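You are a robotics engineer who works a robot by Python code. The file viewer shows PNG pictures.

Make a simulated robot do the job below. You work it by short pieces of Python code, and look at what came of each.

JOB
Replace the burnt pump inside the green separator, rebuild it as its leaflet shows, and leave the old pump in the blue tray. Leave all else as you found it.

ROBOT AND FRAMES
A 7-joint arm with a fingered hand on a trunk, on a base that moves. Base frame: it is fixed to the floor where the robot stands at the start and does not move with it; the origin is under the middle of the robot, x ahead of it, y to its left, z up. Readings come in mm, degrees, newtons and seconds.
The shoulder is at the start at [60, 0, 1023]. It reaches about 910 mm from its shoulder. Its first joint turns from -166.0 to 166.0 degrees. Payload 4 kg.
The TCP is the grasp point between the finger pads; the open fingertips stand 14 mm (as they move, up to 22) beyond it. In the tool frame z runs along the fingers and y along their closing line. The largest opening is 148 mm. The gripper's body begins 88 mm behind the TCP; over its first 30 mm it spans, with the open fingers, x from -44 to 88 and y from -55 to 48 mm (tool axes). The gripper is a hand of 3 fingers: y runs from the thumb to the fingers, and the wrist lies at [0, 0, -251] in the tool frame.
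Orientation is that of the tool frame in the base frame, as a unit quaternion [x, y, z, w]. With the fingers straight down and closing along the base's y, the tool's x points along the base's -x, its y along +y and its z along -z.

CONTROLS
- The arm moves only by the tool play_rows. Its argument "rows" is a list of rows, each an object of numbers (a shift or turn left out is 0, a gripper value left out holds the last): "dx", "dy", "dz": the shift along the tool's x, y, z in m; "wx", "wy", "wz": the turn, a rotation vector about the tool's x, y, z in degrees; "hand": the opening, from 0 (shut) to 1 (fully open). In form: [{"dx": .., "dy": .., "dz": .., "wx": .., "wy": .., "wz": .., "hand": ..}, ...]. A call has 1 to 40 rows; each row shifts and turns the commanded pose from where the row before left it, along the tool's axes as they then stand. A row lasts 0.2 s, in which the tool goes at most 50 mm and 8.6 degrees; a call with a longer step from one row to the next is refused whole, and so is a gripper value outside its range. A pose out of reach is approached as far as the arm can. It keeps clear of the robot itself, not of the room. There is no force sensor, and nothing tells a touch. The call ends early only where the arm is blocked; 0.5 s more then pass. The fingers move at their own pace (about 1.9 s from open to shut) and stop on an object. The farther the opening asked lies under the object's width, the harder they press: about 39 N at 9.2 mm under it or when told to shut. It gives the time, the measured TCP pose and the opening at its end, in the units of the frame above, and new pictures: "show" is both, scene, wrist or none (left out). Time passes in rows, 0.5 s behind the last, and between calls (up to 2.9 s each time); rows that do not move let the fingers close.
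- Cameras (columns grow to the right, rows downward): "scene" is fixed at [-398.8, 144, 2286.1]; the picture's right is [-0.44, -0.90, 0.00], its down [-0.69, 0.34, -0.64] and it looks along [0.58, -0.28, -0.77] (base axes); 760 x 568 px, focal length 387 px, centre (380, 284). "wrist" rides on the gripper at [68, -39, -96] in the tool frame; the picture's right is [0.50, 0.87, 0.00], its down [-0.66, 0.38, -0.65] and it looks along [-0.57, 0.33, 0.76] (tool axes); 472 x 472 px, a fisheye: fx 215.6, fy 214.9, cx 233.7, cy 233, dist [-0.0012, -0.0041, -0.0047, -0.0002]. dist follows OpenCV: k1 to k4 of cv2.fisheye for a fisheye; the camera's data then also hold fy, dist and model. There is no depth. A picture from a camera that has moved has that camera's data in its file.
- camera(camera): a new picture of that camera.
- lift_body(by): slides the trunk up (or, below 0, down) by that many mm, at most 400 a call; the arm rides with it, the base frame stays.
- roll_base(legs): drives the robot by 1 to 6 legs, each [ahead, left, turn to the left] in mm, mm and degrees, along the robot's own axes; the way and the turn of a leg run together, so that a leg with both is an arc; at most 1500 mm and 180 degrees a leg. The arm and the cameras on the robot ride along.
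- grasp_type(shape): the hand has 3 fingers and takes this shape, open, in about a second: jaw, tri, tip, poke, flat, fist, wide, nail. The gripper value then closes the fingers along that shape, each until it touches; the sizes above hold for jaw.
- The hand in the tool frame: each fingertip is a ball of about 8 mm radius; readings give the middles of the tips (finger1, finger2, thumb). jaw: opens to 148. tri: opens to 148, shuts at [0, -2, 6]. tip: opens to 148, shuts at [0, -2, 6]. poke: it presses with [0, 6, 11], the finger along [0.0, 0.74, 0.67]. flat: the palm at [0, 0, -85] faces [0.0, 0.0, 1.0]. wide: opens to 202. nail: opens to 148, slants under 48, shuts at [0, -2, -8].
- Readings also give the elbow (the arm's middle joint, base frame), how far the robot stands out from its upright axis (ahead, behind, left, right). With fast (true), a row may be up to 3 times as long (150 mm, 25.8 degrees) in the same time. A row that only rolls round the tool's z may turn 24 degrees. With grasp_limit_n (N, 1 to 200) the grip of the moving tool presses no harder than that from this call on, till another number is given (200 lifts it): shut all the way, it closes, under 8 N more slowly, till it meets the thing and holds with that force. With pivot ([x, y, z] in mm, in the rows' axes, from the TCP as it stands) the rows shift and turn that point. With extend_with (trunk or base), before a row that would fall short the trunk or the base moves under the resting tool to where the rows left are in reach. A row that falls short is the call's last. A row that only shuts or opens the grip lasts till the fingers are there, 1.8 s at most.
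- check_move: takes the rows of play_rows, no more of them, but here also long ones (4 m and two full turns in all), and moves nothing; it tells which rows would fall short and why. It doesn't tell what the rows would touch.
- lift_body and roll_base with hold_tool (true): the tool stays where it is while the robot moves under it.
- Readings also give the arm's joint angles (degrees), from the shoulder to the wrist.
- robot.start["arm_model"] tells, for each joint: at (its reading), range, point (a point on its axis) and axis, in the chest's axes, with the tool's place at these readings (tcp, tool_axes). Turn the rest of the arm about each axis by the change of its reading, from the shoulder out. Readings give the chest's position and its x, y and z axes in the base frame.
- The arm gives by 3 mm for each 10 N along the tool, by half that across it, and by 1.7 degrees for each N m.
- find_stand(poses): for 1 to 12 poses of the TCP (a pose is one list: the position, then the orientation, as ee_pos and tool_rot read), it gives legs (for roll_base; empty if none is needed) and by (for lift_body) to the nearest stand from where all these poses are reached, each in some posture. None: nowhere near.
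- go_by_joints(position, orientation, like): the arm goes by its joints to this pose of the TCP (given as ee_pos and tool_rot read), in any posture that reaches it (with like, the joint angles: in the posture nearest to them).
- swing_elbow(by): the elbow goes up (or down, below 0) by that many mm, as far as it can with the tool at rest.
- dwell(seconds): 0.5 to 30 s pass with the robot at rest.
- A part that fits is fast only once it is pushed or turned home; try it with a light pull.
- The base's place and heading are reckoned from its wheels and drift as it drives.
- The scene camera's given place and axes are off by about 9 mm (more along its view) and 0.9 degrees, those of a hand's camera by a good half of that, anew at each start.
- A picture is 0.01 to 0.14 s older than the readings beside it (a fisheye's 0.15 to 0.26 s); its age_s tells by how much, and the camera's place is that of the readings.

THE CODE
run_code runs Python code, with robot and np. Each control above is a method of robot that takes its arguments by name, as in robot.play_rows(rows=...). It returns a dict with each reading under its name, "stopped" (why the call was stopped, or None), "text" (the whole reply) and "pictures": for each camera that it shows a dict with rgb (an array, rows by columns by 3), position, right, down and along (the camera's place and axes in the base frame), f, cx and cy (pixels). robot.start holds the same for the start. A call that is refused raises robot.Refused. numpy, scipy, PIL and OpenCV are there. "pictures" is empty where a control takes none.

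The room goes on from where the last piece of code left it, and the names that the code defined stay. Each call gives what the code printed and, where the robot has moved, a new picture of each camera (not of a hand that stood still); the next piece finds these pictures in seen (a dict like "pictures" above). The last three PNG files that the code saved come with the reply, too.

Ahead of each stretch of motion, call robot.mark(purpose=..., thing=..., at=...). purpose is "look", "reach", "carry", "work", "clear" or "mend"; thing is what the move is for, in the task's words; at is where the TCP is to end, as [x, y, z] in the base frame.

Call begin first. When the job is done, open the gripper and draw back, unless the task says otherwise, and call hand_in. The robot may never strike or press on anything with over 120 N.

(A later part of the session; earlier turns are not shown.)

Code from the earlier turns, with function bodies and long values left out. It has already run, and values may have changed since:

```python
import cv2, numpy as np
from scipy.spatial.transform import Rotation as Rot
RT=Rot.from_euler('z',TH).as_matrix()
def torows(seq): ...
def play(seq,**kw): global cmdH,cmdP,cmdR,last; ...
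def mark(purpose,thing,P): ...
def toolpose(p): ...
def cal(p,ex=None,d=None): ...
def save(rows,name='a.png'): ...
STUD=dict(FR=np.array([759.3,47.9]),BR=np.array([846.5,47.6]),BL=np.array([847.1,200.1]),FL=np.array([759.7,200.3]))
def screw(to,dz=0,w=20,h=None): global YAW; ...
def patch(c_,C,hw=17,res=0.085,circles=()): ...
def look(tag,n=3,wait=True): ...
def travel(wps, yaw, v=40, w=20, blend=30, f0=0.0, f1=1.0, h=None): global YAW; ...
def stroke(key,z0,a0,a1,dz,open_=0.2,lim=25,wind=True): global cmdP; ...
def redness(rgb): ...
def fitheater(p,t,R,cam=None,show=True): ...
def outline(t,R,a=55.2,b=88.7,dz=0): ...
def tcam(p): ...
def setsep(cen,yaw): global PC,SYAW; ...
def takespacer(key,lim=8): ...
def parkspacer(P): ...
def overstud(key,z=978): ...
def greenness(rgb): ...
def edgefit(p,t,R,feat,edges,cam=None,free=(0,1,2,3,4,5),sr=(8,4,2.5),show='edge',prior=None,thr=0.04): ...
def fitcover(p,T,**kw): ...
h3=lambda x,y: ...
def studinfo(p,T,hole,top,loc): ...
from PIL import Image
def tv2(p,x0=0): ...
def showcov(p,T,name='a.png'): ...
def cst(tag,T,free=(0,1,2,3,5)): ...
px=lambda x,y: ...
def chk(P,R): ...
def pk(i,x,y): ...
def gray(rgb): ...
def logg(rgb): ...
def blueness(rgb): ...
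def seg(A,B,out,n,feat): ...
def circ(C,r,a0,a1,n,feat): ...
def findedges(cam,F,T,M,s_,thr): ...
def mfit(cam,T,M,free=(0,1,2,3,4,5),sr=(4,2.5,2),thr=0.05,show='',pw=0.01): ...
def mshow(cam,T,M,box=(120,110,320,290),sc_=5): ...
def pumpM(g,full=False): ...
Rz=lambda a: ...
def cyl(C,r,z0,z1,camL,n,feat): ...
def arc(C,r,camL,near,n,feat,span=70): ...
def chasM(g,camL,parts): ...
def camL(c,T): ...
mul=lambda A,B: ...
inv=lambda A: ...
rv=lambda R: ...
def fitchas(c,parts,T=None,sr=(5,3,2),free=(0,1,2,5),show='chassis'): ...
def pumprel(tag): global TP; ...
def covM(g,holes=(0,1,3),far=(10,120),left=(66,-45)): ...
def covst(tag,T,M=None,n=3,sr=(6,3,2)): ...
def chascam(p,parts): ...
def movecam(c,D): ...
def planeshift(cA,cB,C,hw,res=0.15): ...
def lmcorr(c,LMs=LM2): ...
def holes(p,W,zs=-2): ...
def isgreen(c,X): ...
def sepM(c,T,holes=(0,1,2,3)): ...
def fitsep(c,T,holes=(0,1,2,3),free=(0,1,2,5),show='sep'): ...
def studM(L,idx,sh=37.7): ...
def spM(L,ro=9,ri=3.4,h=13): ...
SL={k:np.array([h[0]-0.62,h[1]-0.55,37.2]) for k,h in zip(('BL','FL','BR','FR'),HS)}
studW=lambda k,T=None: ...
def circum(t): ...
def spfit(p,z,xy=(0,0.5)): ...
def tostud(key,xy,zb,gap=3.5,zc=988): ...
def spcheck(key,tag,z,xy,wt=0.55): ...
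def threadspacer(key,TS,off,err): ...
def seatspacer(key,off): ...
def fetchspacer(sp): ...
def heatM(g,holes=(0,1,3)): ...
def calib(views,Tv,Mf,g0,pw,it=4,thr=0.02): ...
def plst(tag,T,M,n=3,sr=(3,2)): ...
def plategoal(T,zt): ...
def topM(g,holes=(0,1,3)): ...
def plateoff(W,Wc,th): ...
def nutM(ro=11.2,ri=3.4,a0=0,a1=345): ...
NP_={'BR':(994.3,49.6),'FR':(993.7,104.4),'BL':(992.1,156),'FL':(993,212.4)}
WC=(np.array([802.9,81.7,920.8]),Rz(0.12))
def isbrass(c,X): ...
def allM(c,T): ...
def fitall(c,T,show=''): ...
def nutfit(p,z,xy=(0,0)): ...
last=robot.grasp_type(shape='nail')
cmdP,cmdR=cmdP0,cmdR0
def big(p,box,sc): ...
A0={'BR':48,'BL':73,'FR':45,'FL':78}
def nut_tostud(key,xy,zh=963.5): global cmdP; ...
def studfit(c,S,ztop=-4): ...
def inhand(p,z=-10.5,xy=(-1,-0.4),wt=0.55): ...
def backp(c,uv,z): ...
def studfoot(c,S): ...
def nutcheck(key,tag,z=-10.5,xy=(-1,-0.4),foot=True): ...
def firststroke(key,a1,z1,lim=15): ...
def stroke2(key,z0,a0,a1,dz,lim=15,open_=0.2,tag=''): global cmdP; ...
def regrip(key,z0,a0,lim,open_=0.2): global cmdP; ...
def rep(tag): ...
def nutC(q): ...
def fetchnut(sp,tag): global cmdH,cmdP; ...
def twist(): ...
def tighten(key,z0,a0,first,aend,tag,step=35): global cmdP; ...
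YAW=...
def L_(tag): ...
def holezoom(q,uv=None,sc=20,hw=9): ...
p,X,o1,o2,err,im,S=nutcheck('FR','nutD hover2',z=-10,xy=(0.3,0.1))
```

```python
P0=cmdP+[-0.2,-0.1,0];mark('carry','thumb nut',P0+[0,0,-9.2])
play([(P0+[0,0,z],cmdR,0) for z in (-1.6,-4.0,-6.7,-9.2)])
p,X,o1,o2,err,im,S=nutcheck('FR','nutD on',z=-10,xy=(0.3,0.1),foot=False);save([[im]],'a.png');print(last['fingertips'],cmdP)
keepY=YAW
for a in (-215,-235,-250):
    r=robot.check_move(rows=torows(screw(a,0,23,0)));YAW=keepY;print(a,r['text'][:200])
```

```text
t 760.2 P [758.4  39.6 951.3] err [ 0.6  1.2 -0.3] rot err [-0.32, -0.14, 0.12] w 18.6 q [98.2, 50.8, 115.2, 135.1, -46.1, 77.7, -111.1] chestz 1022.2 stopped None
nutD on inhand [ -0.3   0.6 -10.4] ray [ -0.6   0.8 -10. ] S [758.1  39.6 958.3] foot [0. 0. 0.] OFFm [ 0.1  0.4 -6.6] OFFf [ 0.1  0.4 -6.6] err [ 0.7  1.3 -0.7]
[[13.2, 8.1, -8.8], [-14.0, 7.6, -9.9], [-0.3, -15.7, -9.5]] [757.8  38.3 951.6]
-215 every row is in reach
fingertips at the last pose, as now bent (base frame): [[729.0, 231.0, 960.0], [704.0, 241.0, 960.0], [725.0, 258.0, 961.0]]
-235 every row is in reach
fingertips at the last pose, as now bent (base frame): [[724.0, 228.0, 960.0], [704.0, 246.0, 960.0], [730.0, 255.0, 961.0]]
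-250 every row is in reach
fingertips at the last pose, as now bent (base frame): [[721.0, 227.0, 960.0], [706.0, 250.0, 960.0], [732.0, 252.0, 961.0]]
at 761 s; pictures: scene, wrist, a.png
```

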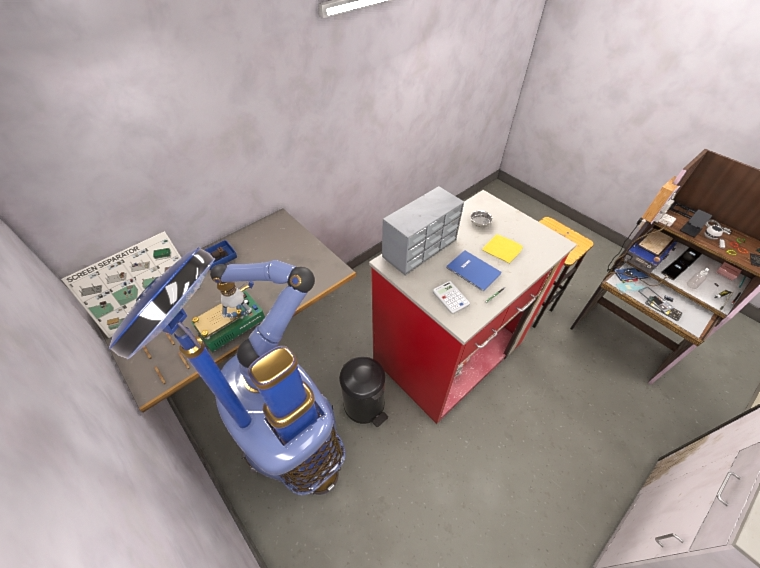

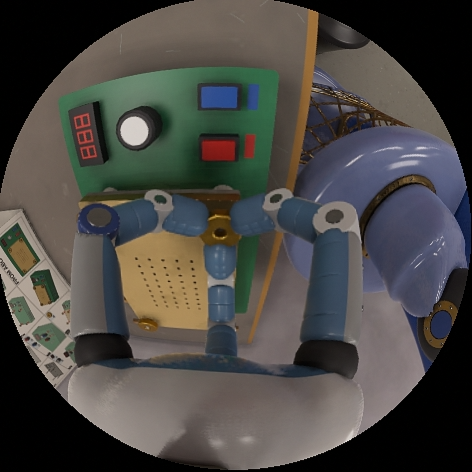

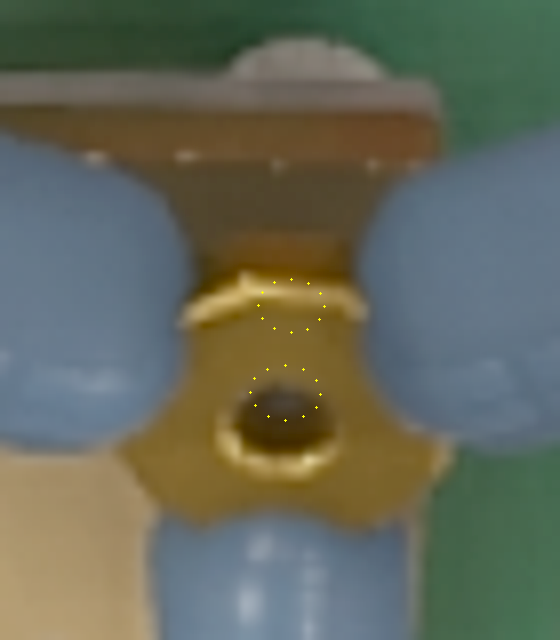

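```python
STUD['FR']=np.array([757.9,38.9])
firststroke('FR',-235,950.3)
p,X,o1,o2,err,im,S=nutcheck('FR','nutD s1',z=-10,xy=(0.3,0.1),foot=False);save([[im]],'a.png');print(last['fingertips'],RT.T@np.array(last['elbow']))
```

```text
t 763.9 P [758.3  39.3 949.9] err [ 0.4  0.4 -0.4] rot err [-0.12, 0.23, -0.11] w 17.4 q [133.4, 16.8, 127.4, 135.2, -16.0, 56.3, 149.4] chestz 1021.7 stopped None
nutD s1 inhand [  0.6   0.7 -10.5] ray [  0.2   0.9 -10. ] S [758.7  39.6 958. ] foot [0. 0. 0.] OFFm [-0.2 -1.3 -7. ] OFFf [-0.2 -1.3 -7. ] err [ 0.7  0.3 -0.4]
[[13.2, 6.9, -10.3], [-12.7, 6.8, -8.6], [-0.3, -15.7, -9.5]] [ 469.2   25.7 1351.5]
at 764 s; pictures: scene, wrist, a.png
```

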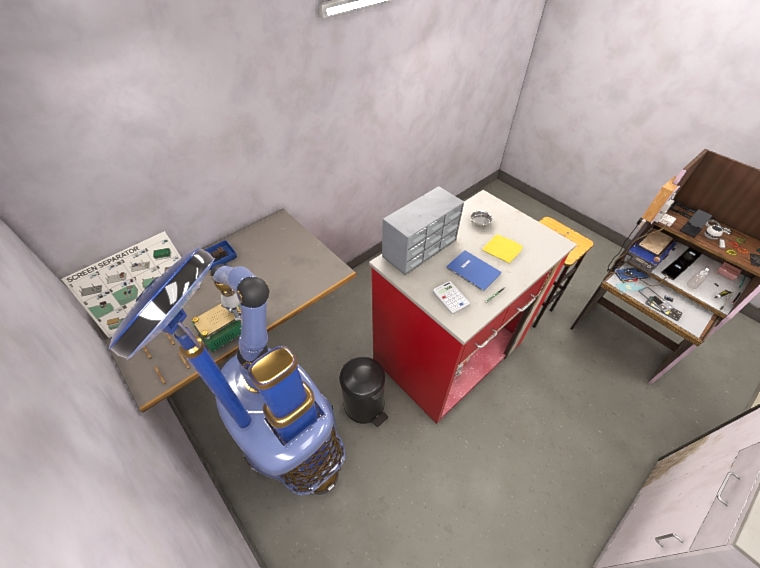

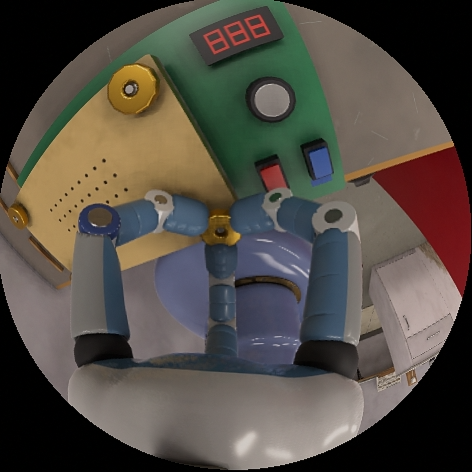

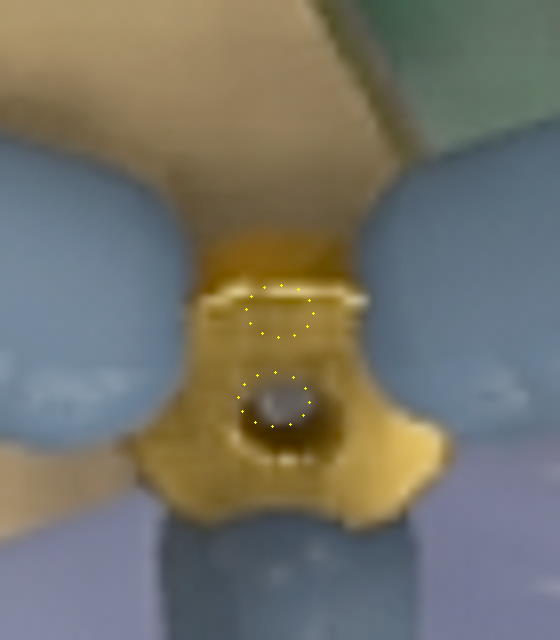

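```python
STUD['FR']=np.array([758.0,39.2])
stroke('FR',951.2,76,-243,-0.8,lim=15);pb,yw=rep('nutD s2');print(RT.T@np.array(last['elbow']))
save([[big(pb,(185,190,255,260),8)]],'a.png')
```

```text
t 772.9 P [759.   39.6 948.4] err [ 1.   0.4 -2. ] rot err [0.34, -0.13, -0.6] w 20.0 q [136.4, 15.8, 129.4, 135.3, -14.4, 55.6, 155.8] chestz 1021.6 stopped None
   nutD s2 sep [802.4  82.5 919.9] -0.15 n 123 hand [758.6  39.1 948.2] ray [-1.6  1.4 -9. ] [[14.6, 7.7, -8.9], [-15.3, 7.3, -9.0], [0.6, -16.6, -8.9]]
[ 469.2   36.3 1353.2]
at 773 s; pictures: scene, wrist, a.png
```

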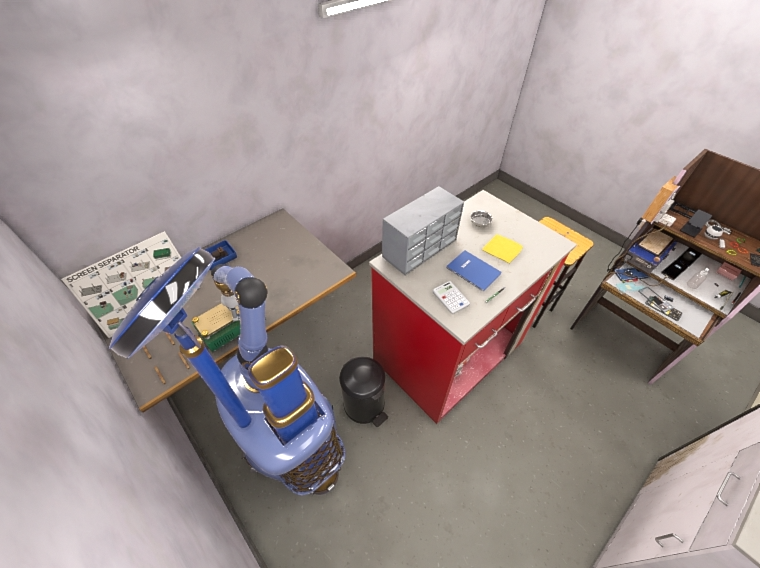

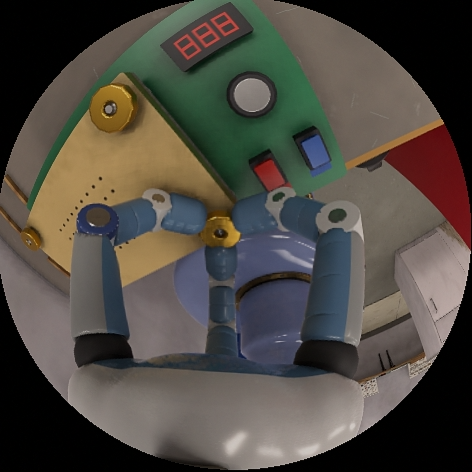

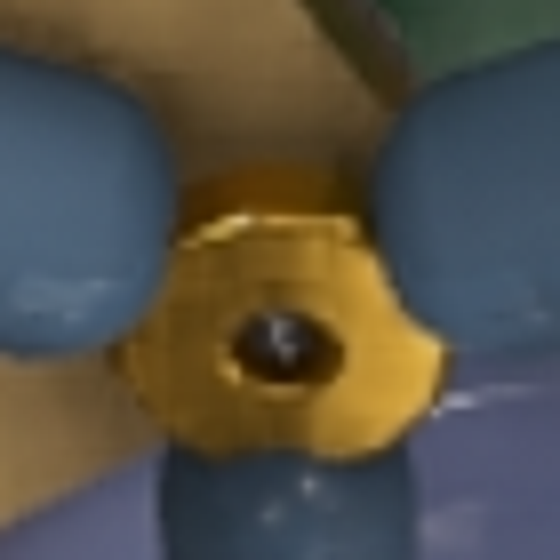

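```python
save([[holezoom(L_(t)) for t in ('nutD on','nutD s1','nutD s2')],[holezoom(L_(t)) for t in ('nutB on','nutB s1','nutB s2')],[holezoom(L_(t)) for t in ('nutC on','nutC s1','nutC s2')]],'a.png')
def nutheight(q,key):
    c=cal(q);Wc=fitall(c,WC);S=studW(key,Wc);X=c['P']+c['R']@nutfit(q,-10,(0,0))[0];o=c['position'];d=X-o
    s=((S-o)[:2]@d[:2])/(d[:2]@d[:2]);return (o+s*d)[2]-S[2]
for k,ts in (('BR',('nutA on','nutA s1','nutA s4 start','nutA s5 0','nutA s5 -254','nutA s6 45')),('FL',('nutB on','nutB s2','nutB s4','nutB s6 end')),('BL',('nutC on','nutC s1','nutC s5 end','nutC nip2')),('FR',('nutD on','nutD s1','nutD s2'))):
    print([(t,round(nutheight(L_(t),k),2)) for t in ts])
```

```text
[('nutA on', np.float64(2.75)), ('nutA s1', np.float64(2.26)), ('nutA s4 start', np.float64(0.28)), ('nutA s5 0', np.float64(-0.69)), ('nutA s5 -254', np.float64(-0.48)), ('nutA s6 45', np.float64(-0.22))]
[('nutB on', np.float64(2.04)), ('nutB s2', np.float64(0.76)), ('nutB s4', np.float64(-0.86)), ('nutB s6 end', np.float64(-0.77))]
[('nutC on', np.float64(2.58)), ('nutC s1', np.float64(2.19)), ('nutC s5 end', np.float64(-0.84)), ('nutC nip2', np.float64(-0.79))]
[('nutD on', np.float64(3.41)), ('nutD s1', np.float64(1.87)), ('nutD s2', np.float64(1.0))]
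at 773 s; pictures: a.png
```

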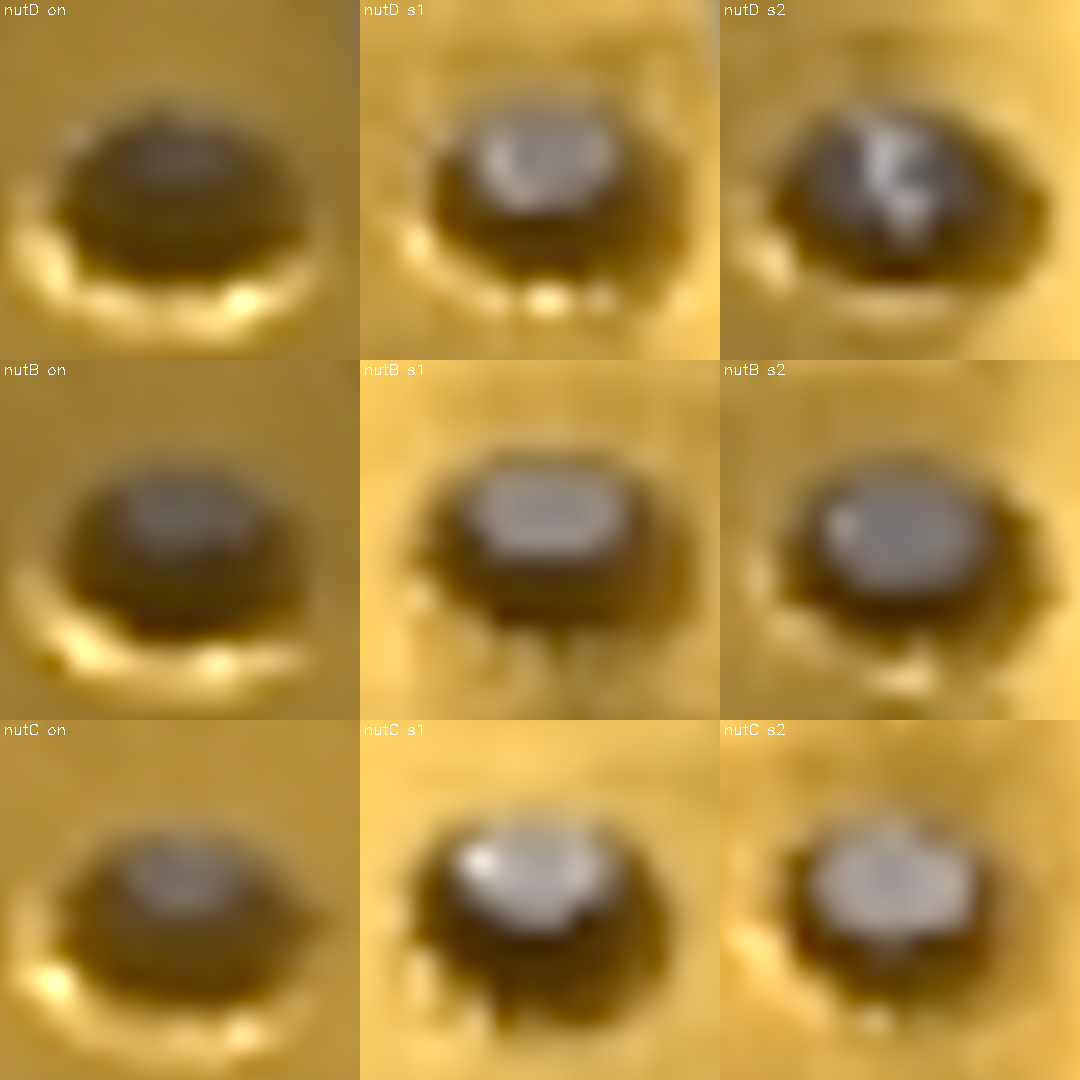

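```python
STUD['FR']=np.array([757.9,39.0]);ps=[]
for i,(z0,dz) in enumerate(((951.0,-0.6),(950.7,-0.3))):
    stroke('FR',z0,80,-246,dz,lim=15)
    if last['joint angles'][6]>164: break
pb,yw=rep('nutD s4');print(nutheight(pb,'FR'),RT.T@np.array(last['elbow']))
save([[holezoom(pb)]],'a.png')
```

```text
t 782.6 P [757.9  39.1 948.3] err [ 0.   0.1 -2.1] rot err [-0.07, -0.09, -0.01] w 19.7 q [138.0, 15.2, 131.1, 135.4, -14.0, 55.5, 158.0] chestz 1021.5 stopped None
t 791.9 P [758.5  39.3 948.4] err [ 0.6  0.3 -2. ] rot err [-0.06, -0.25, -0.27] w 18.6 q [136.8, 15.5, 130.2, 135.3, -14.5, 55.6, 158.9] chestz 1021.2 stopped None
   nutD s4 sep [802.5  82.1 920.9] -0.1 n 124 hand [759.   39.5 949.2] ray [ 0.5  1.6 -9. ] [[15.4, 8.7, -8.1], [-15.4, 8.8, -9.7], [1.3, -16.9, -9.4]]
-0.6187738732584194 [ 470.7   36.3 1353.1]
at 792 s; pictures: scene, wrist, a.png
```

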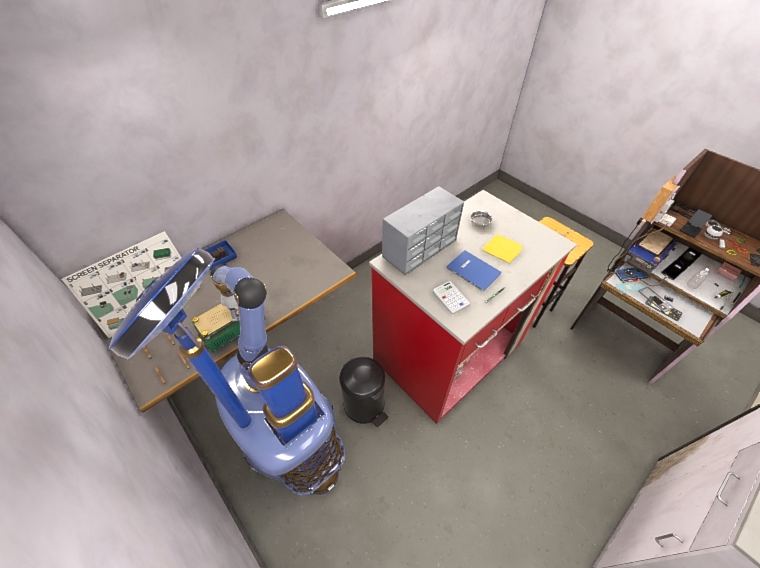

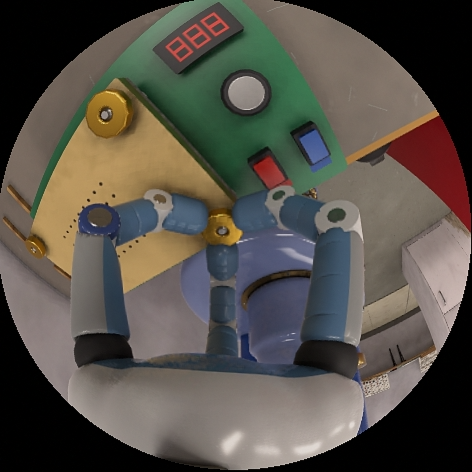

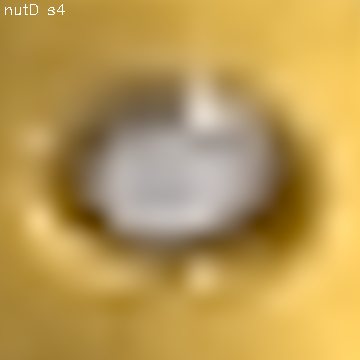

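```python
ps=tighten('FR',950.8,84,227,-248,'nutD s5')
print(nutheight(ps[-1],'FR'))
```

```text
t 800.7 P [758.1  38.7 948.8] err [ 0.2 -0.3 -2. ] rot err [0.34, 0.06, -0.49] w 19.4 q [128.6, 18.7, 123.7, 135.2, -18.3, 56.9, 60.2] chestz 1021.7 stopped None
  yaw -143 twist 0.6 [[15.1, 9.7, -9.3], [-13.3, 9.4, -9.4], [1.3, -16.9, -9.4]]
t 801.8 P [757.8  38.5 948.7] err [-0.1 -0.5 -2.1] rot err [0.31, -0.27, -0.34] w 19.4 q [132.1, 17.6, 126.3, 135.4, -16.8, 56.1, 93.3] chestz 1021.7 stopped None
  yaw -178 twist 0.6 [[15.1, 9.7, -9.3], [-13.3, 9.4, -9.4], [1.3, -16.9, -9.4]]
t 802.8 P [757.6  37.7 949. ] err [-0.3 -1.3 -1.8] rot err [-0.03, -0.62, -0.31] w 19.4 q [130.7, 18.4, 125.5, 135.7, -18.0, 56.1, 129.5] chestz 1022.6 stopped None
  yaw -213 twist -1.7 [[16.0, 7.8, -9.2], [-13.7, 8.7, -9.4], [1.3, -16.9, -9.4]]
t 803.8 P [756.7  40.1 949.2] err [-1.2  1.1 -1.6] rot err [-0.14, -0.33, 0.09] w 19.1 q [137.5, 15.6, 130.8, 135.7, -14.5, 55.3, 160.3] chestz 1022.6 stopped None
  yaw -248 twist -7.8 [[17.3, 6.7, -8.6], [-10.6, 10.5, -9.2], [0.8, -17.6, -9.2]]
   nutD s5 end sep [802.3  82.2 920.3] -0.15 n 119 hand [757.3  40.  948.9] ray [ 1.9  0.2 -9. ] [[17.3, 6.7, -8.6], [-10.6, 10.5, -9.2], [0.8, -17.6, -9.2]]
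-0.9558804356340715
at 804 s; pictures: scene, wrist, a.png
```

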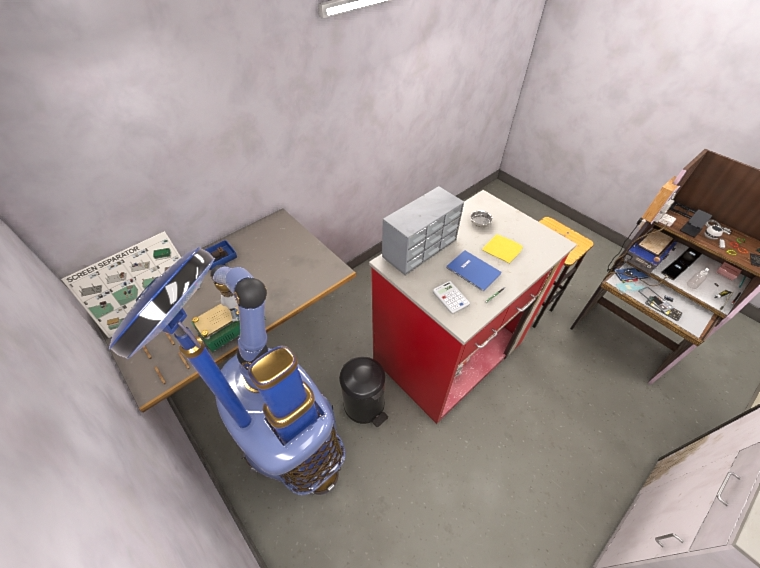

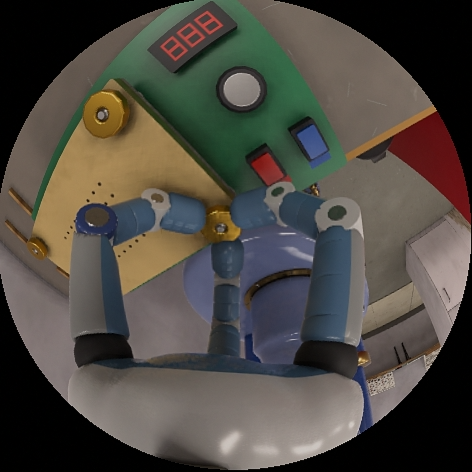

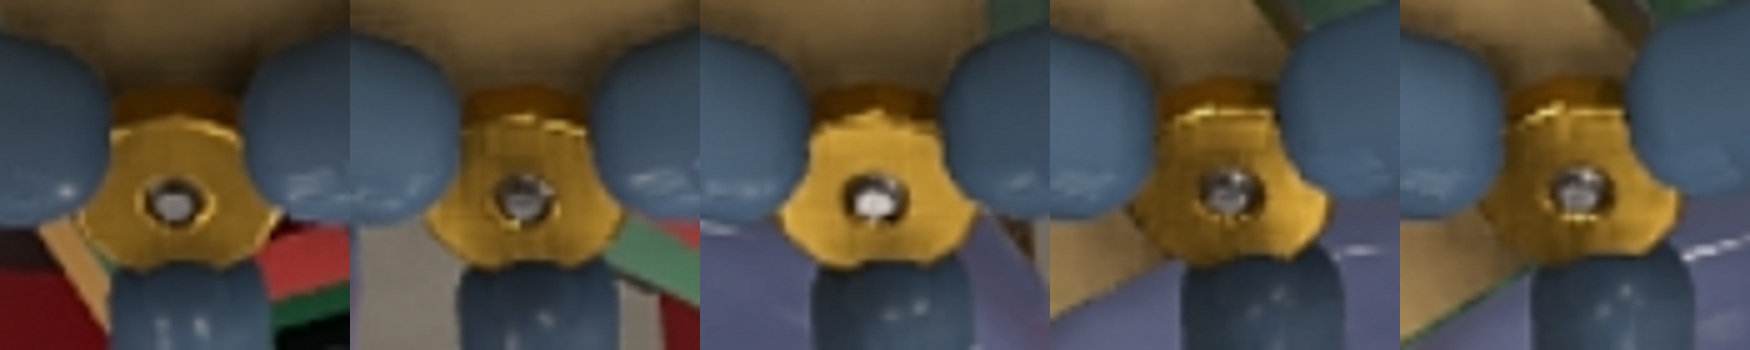

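```python
regrip('FR',950.4,-140,28);ps=[look('nutD s6 0',3)]
for a in (-185,-210):
    play(screw(a,0,15,0));p,yw=rep('nutD s6 %d'%a);ps.append(p);print('twist',round(twist(),1),'h',round(nutheight(p,'FR'),2))
    if twist()<-20 or abs(yw)>1: break
save([[big(q,(185,190,255,260),8) for q in ps],[patch(cal(q),studW('FR',fitall(cal(q),WC))-[0,0,0.5],hw=17,res=34/560) for q in ps]],'a.png')
```

```text
t 809.1 P [759.2  39.7 947.9] err [ 1.3  0.7 -2.5] rot err [0.02, -0.11, -0.01] w 19.2 q [109.0, 34.6, 114.5, 135.4, -34.8, 65.1, 76.3] chestz 1021.8 stopped None
t 810.8 P [758.7  39.9 947.5] err [ 0.8  0.9 -2.9] rot err [0.06, 0.34, -0.15] w 16.9 q [119.7, 23.6, 118.3, 135.3, -24.3, 59.1, 108.9] chestz 1021.9 stopped None
   nutD s6 -185 sep [803.   82.  921.1] 0.04 n 157 hand [758.9  39.7 948.3] ray [-1.2  1.4 -9. ] [[16.7, 0.9, -10.5], [-12.0, 12.6, -8.6], [0.3, -15.6, -9.8]]
twist -22.2 h 0.45
at 811 s; pictures: scene, wrist, a.png
```

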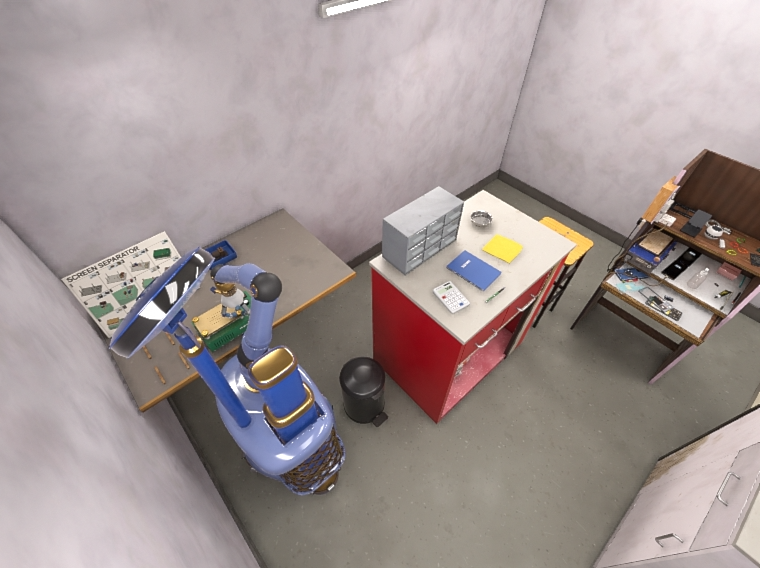

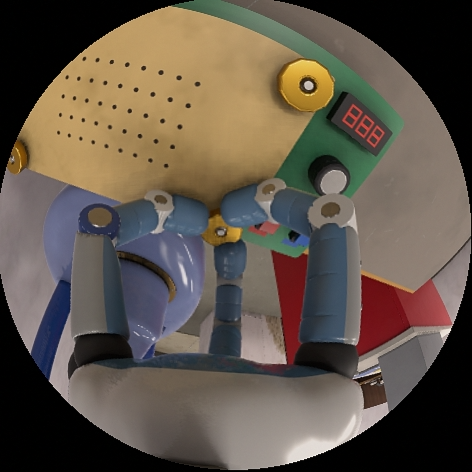

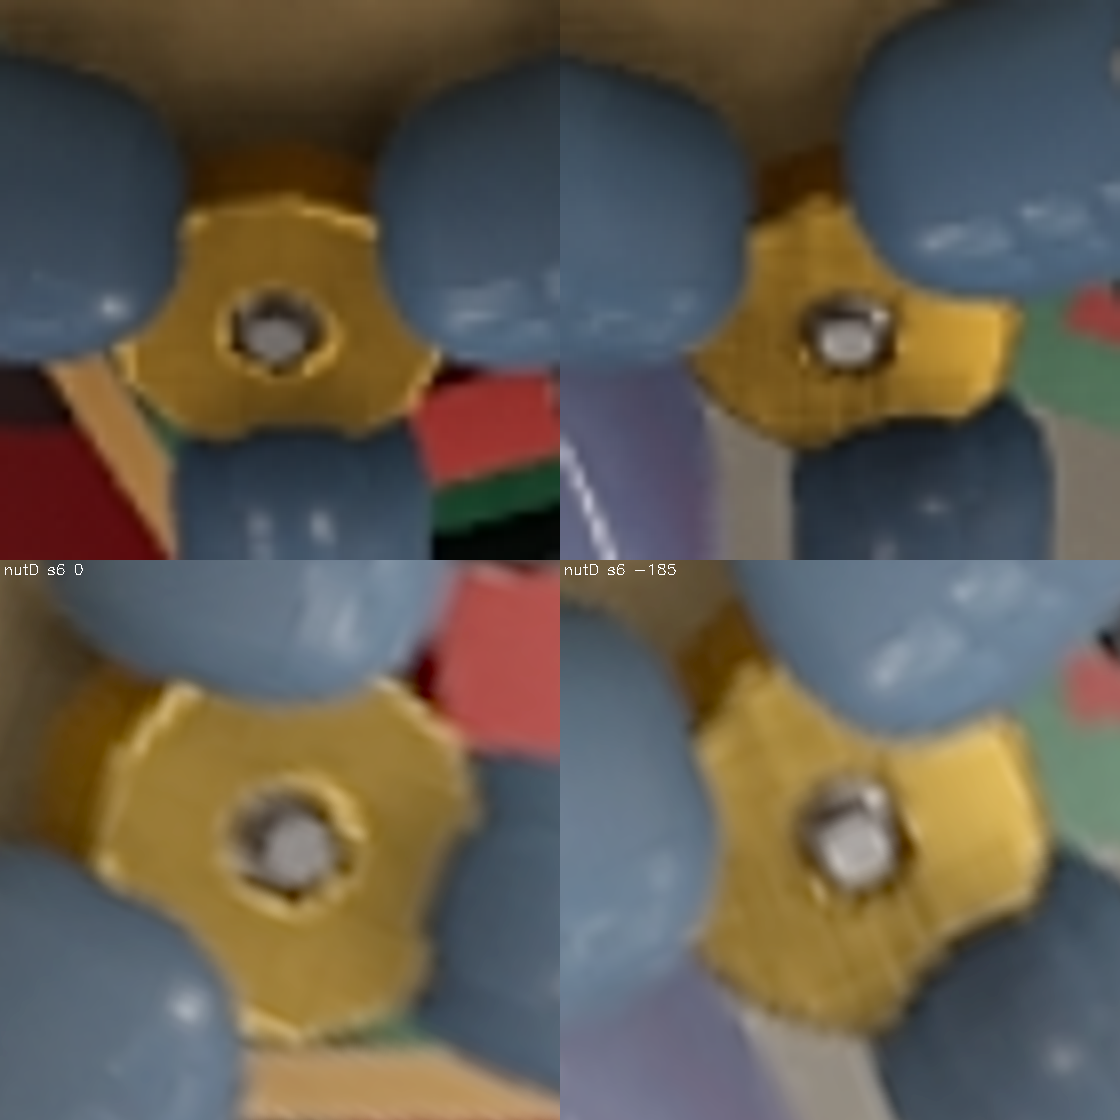

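```python
ps=[ps[-1]]
for a in (-205,-225,-245):
    play(screw(a,0,14,0));p,yw=rep('nutD s6 %d'%a);ps.append(p);print('twist',round(twist(),1),'h',round(nutheight(p,'FR'),2))
    P,R=toolpose(p);re=Rot.from_matrix(R@cmdR.T).as_rotvec(degrees=True)[2]
    if twist()<-30 or abs(yw)>1 or re>1.2: break
save([[big(q,(185,190,255,260),6) for q in ps],[patch(cal(q),studW('FR',fitall(cal(q),WC))-[0,0,0.5],hw=17,res=34/420) for q in ps]],'a.png')
```

```text
t 812.3 P [759.   40.2 947.6] err [ 1.1  1.2 -2.8] rot err [0.01, 0.36, 0.35] w 16.8 q [124.7, 20.4, 121.2, 135.2, -20.6, 57.6, 124.1] chestz 1021.9 stopped None
   nutD s6 -205 sep [802.6  81.3 920.9] -0.17 n 159 hand [759.1  39.3 948.3] ray [-1.4  1.5 -9. ] [[15.2, 1.4, -8.7], [-14.7, 9.9, -9.7], [-0.5, -15.7, -9.0]]
twist -15.9 h -0.61
t 813.8 P [759.6  39.1 947.7] err [ 1.7  0.1 -2.7] rot err [0.1, -0.06, 0.7] w 16.9 q [129.6, 18.1, 124.6, 135.4, -17.9, 56.4, 140.7] chestz 1021.9 stopped None
   nutD s6 -225 sep [801.9  82.3 920.4] -0.1 n 140 hand [759.   39.5 948.2] ray [-1.3  1.1 -9. ] [[16.5, 1.4, -10.3], [-13.3, 11.1, -8.3], [0.3, -15.0, -9.2]]
twist -18.0 h -0.1
t 815.3 P [757.1  40.5 947.9] err [-0.8  1.5 -2.5] rot err [0.01, -0.16, 0.01] w 4.7 q [135.4, 16.1, 128.8, 135.5, -15.0, 55.7, 158.2] chestz 1021.9 stopped None
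   nutD s6 -245 sep [802.7  82.3 920.4] 0.93 n 31 hand [758.3  38.5 949.9] ray [ 0.  0. -9.] [[2.2, 9.2, -7.1], [-8.8, -7.4, -13.7], [-0.8, -1.0, -12.9]]
twist 56.5 h 2.38
at 816 s; pictures: scene, wrist, a.png
```

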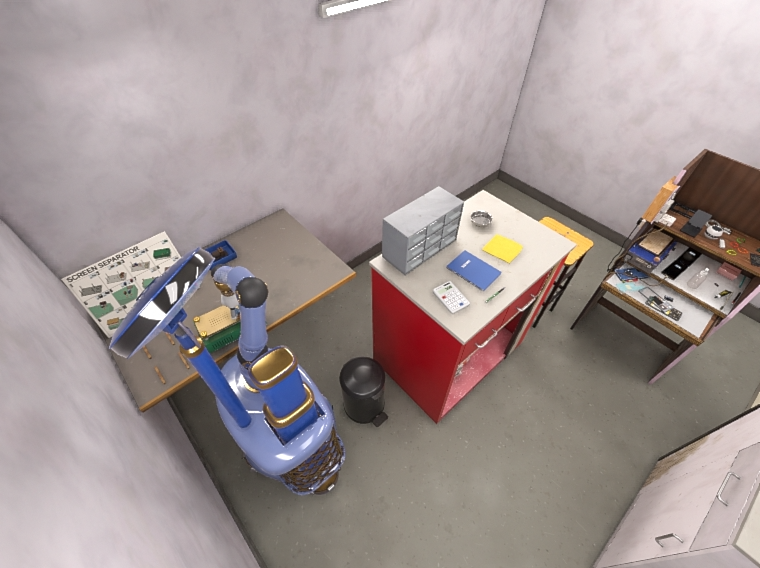

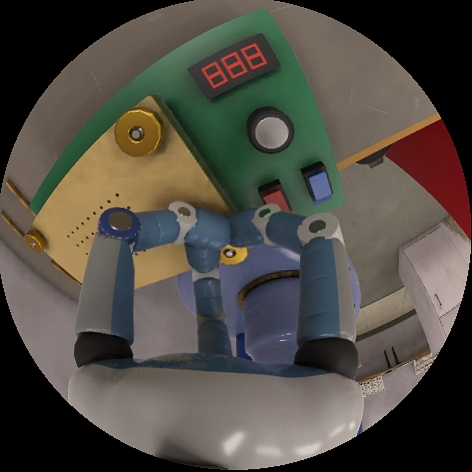

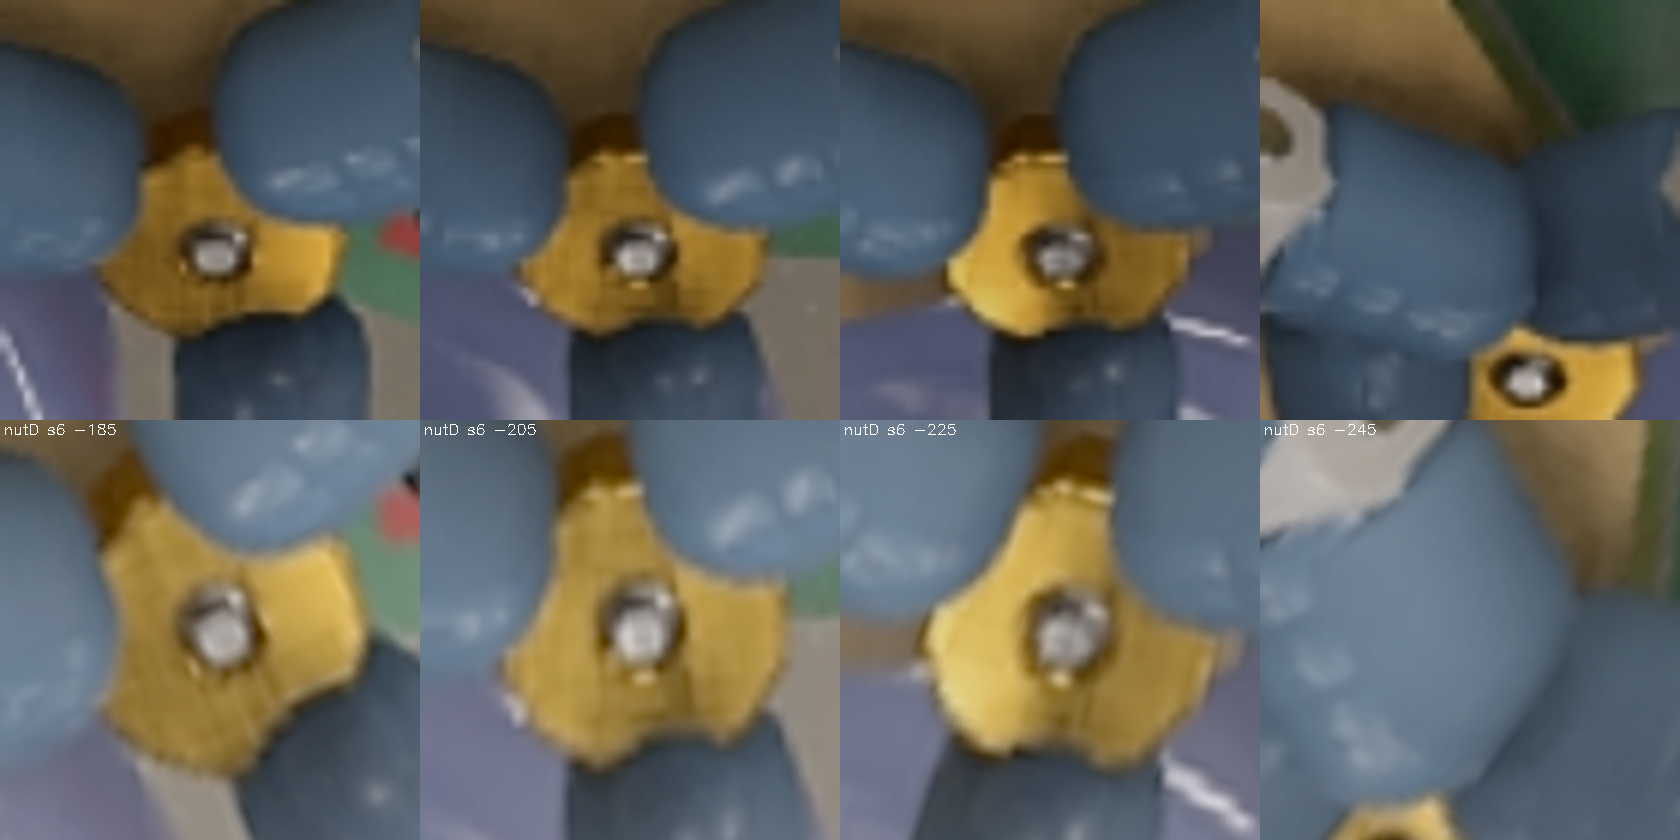

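```python
p=look('slipoff',4);c=cal(p)
Xa=backp(c,np.array([229.0,253.5]),957.6);Xb=backp(c,np.array([138.0,133.5]),957.6);print(Xa,Xb)
d=Xb-Xa;yw=np.degrees(np.arctan2(d[1],d[0]));R0=Rot.from_euler('z',yw,degrees=True).as_matrix();T0=(Xa-R0@SL['FR'],R0);T0[0][2]=920.5
W2=fitall(c,T0,'a');W2=fitall(c,W2,'b')
print(last['fingertips'],c['P'])
M=allM(c,W2)
for k in SL: M+=circ(SL[k],11.5,0,345,16,'')
save([[mshow(c,W2,M,(0,0,472,400),3)]],'a.png')
s=robot.camera(camera='scene')['pictures']['scene']
Image.fromarray(s['rgb']).crop((130,240,310,400)).resize((1080,960),Image.BICUBIC).save('b.png')
```

```text
[738.4  46.1 957.6] [825.6  34.9 957.6]
a 147 / 151 [788.3, 82.01, 921.75] [0.0, 0.0, -6.69] med 0.41
b 139 / 147 [788.33, 81.9, 921.5] [0.0, 0.0, -6.68] med 0.38
[[2.2, 9.2, -7.1], [-9.8, -7.3, -12.7], [-0.2, -2.0, -12.7]] [758.6  38.3 950.4]
at 816 s; pictures: scene, wrist, a.png, b.png
```

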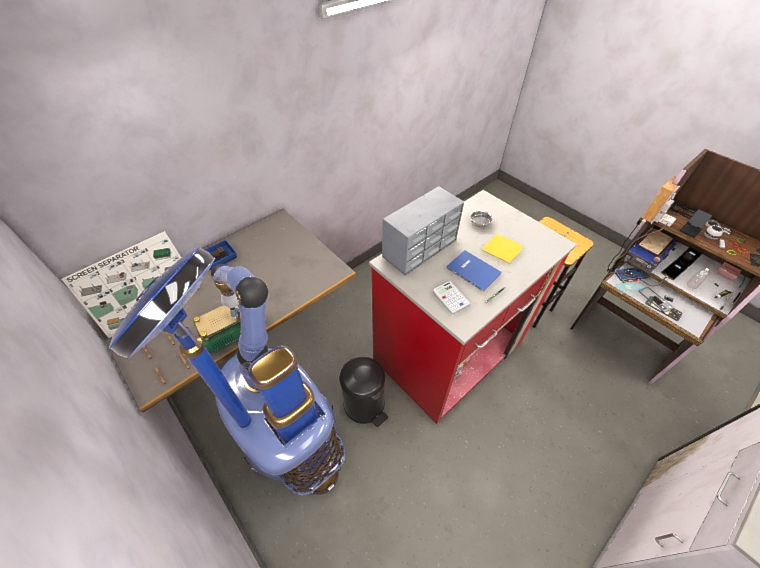

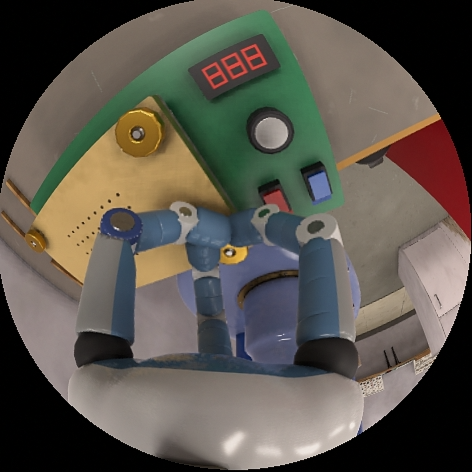

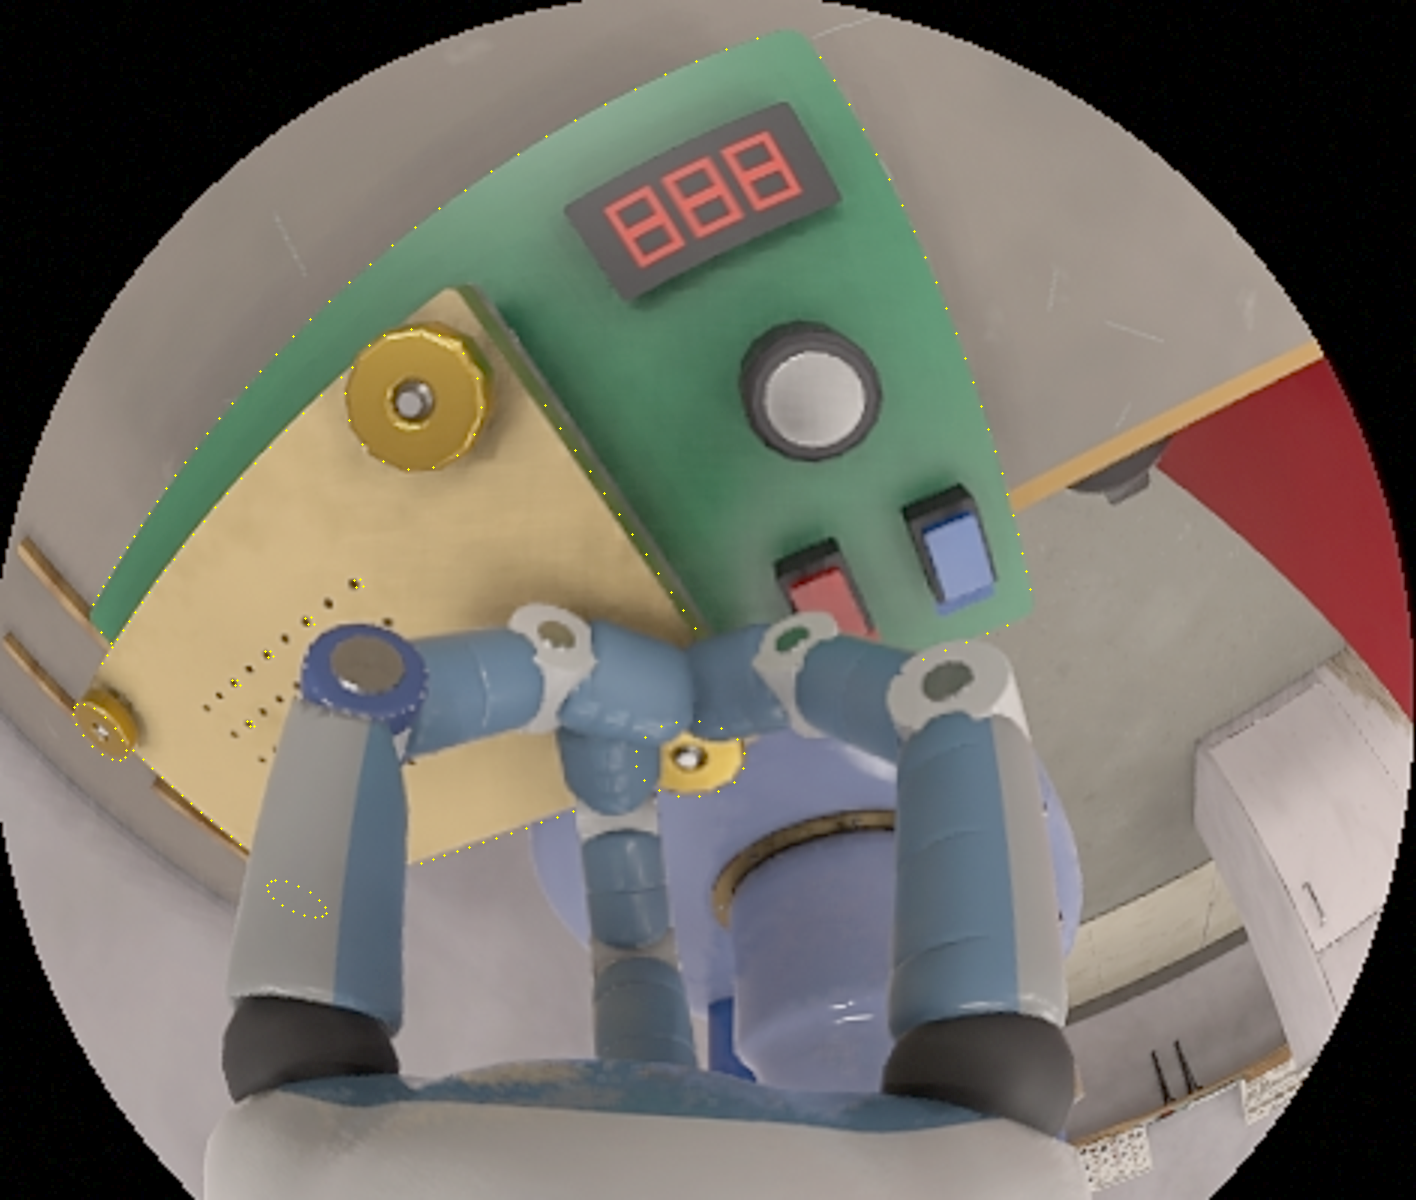

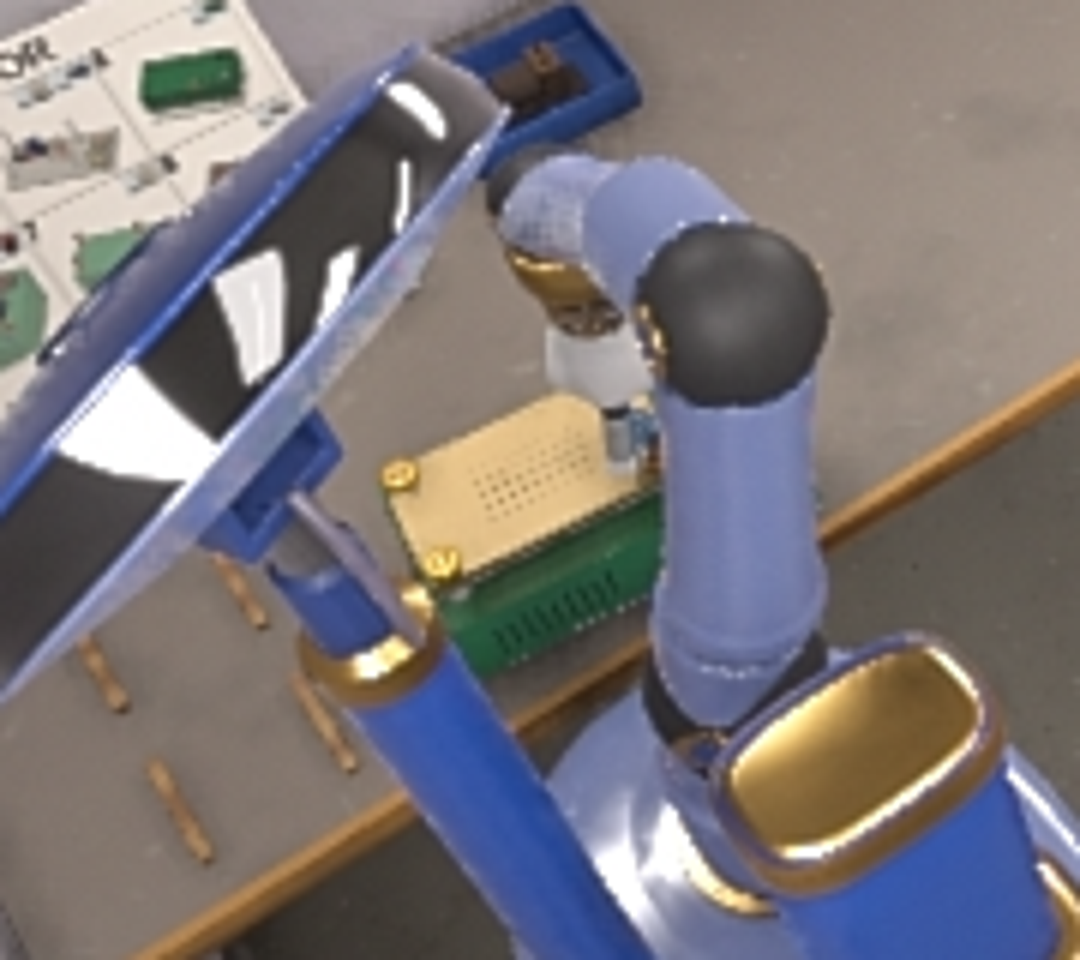

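```python
SA=studW('BR',W2);G=np.array([*SA[:2],968.]);mark('mend','green separator',G)
keep=cmdP.copy();u_=cmdP+[2,0,8];u2=cmdP+[4,0,22]
seq=[(u_,cmdR,0),(u2,cmdR,0)];cmdP=u2.copy()
s2=travel([(u2[0]+8,u2[1],982),(G[0]-6,G[1],982),G],-90,v=30,w=20,blend=14,f1=0.9,h=0.27)
s2=[(P,R,0.27) for P,R,h in s2];cmdP=keep
play(seq+s2,fast=True)
p=look('mend hover',4);c=cal(p);W3=fitall(c,W2,'a');W3=fitall(c,W3,'b')
W3f=mfit(c,W3,allM(c,W3),sr=(2.5,2),thr=0.02,show='6dof')
T=mfit(c,(studW('BR',W3)-[0,0,0.7],np.eye(3)),circ((0,0,0),3.5,0,340,18,'nred'),free=(0,1),sr=(4,2.5,2),thr=0.02);print(studW('BR',W3),T[0],c['P'],last['fingertips'])
M=allM(c,W3)
for k in SL: M+=circ(SL[k]-[0,0,0.7],11.5,0,345,16,'')
save([[mshow(c,W3,M,(0,0,472,400),3)]],'a.png')
```

```text
t 819.1 P [825.2  37.2 968.1] err [-1.   2.3  0.1] rot err [-0.25, -0.05, -0.1] w 39.4 q [88.2, 41.8, 103.2, 121.9, -42.6, 74.7, 32.8] chestz 1021.6 stopped None
a 30 / 145 [788.16, 83.17, 925.13] [0.0, 0.0, -7.53] med 0.48
b 30 / 143 [788.16, 83.17, 925.13] [0.0, 0.0, -7.54] med 0.5
6dof 31 / 143 [788.0, 83.06, 925.24] [-0.33, 0.55, -7.6] med 0.27
[825.3  35.6 962.3] [825.6  39.4 961.6] [825.5  36.6 968.7] [[23.7, 14.2, -8.3], [-24.6, 14.0, -7.7], [-0.4, -27.9, -8.1]]
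at 820 s; pictures: scene, wrist, a.png
```

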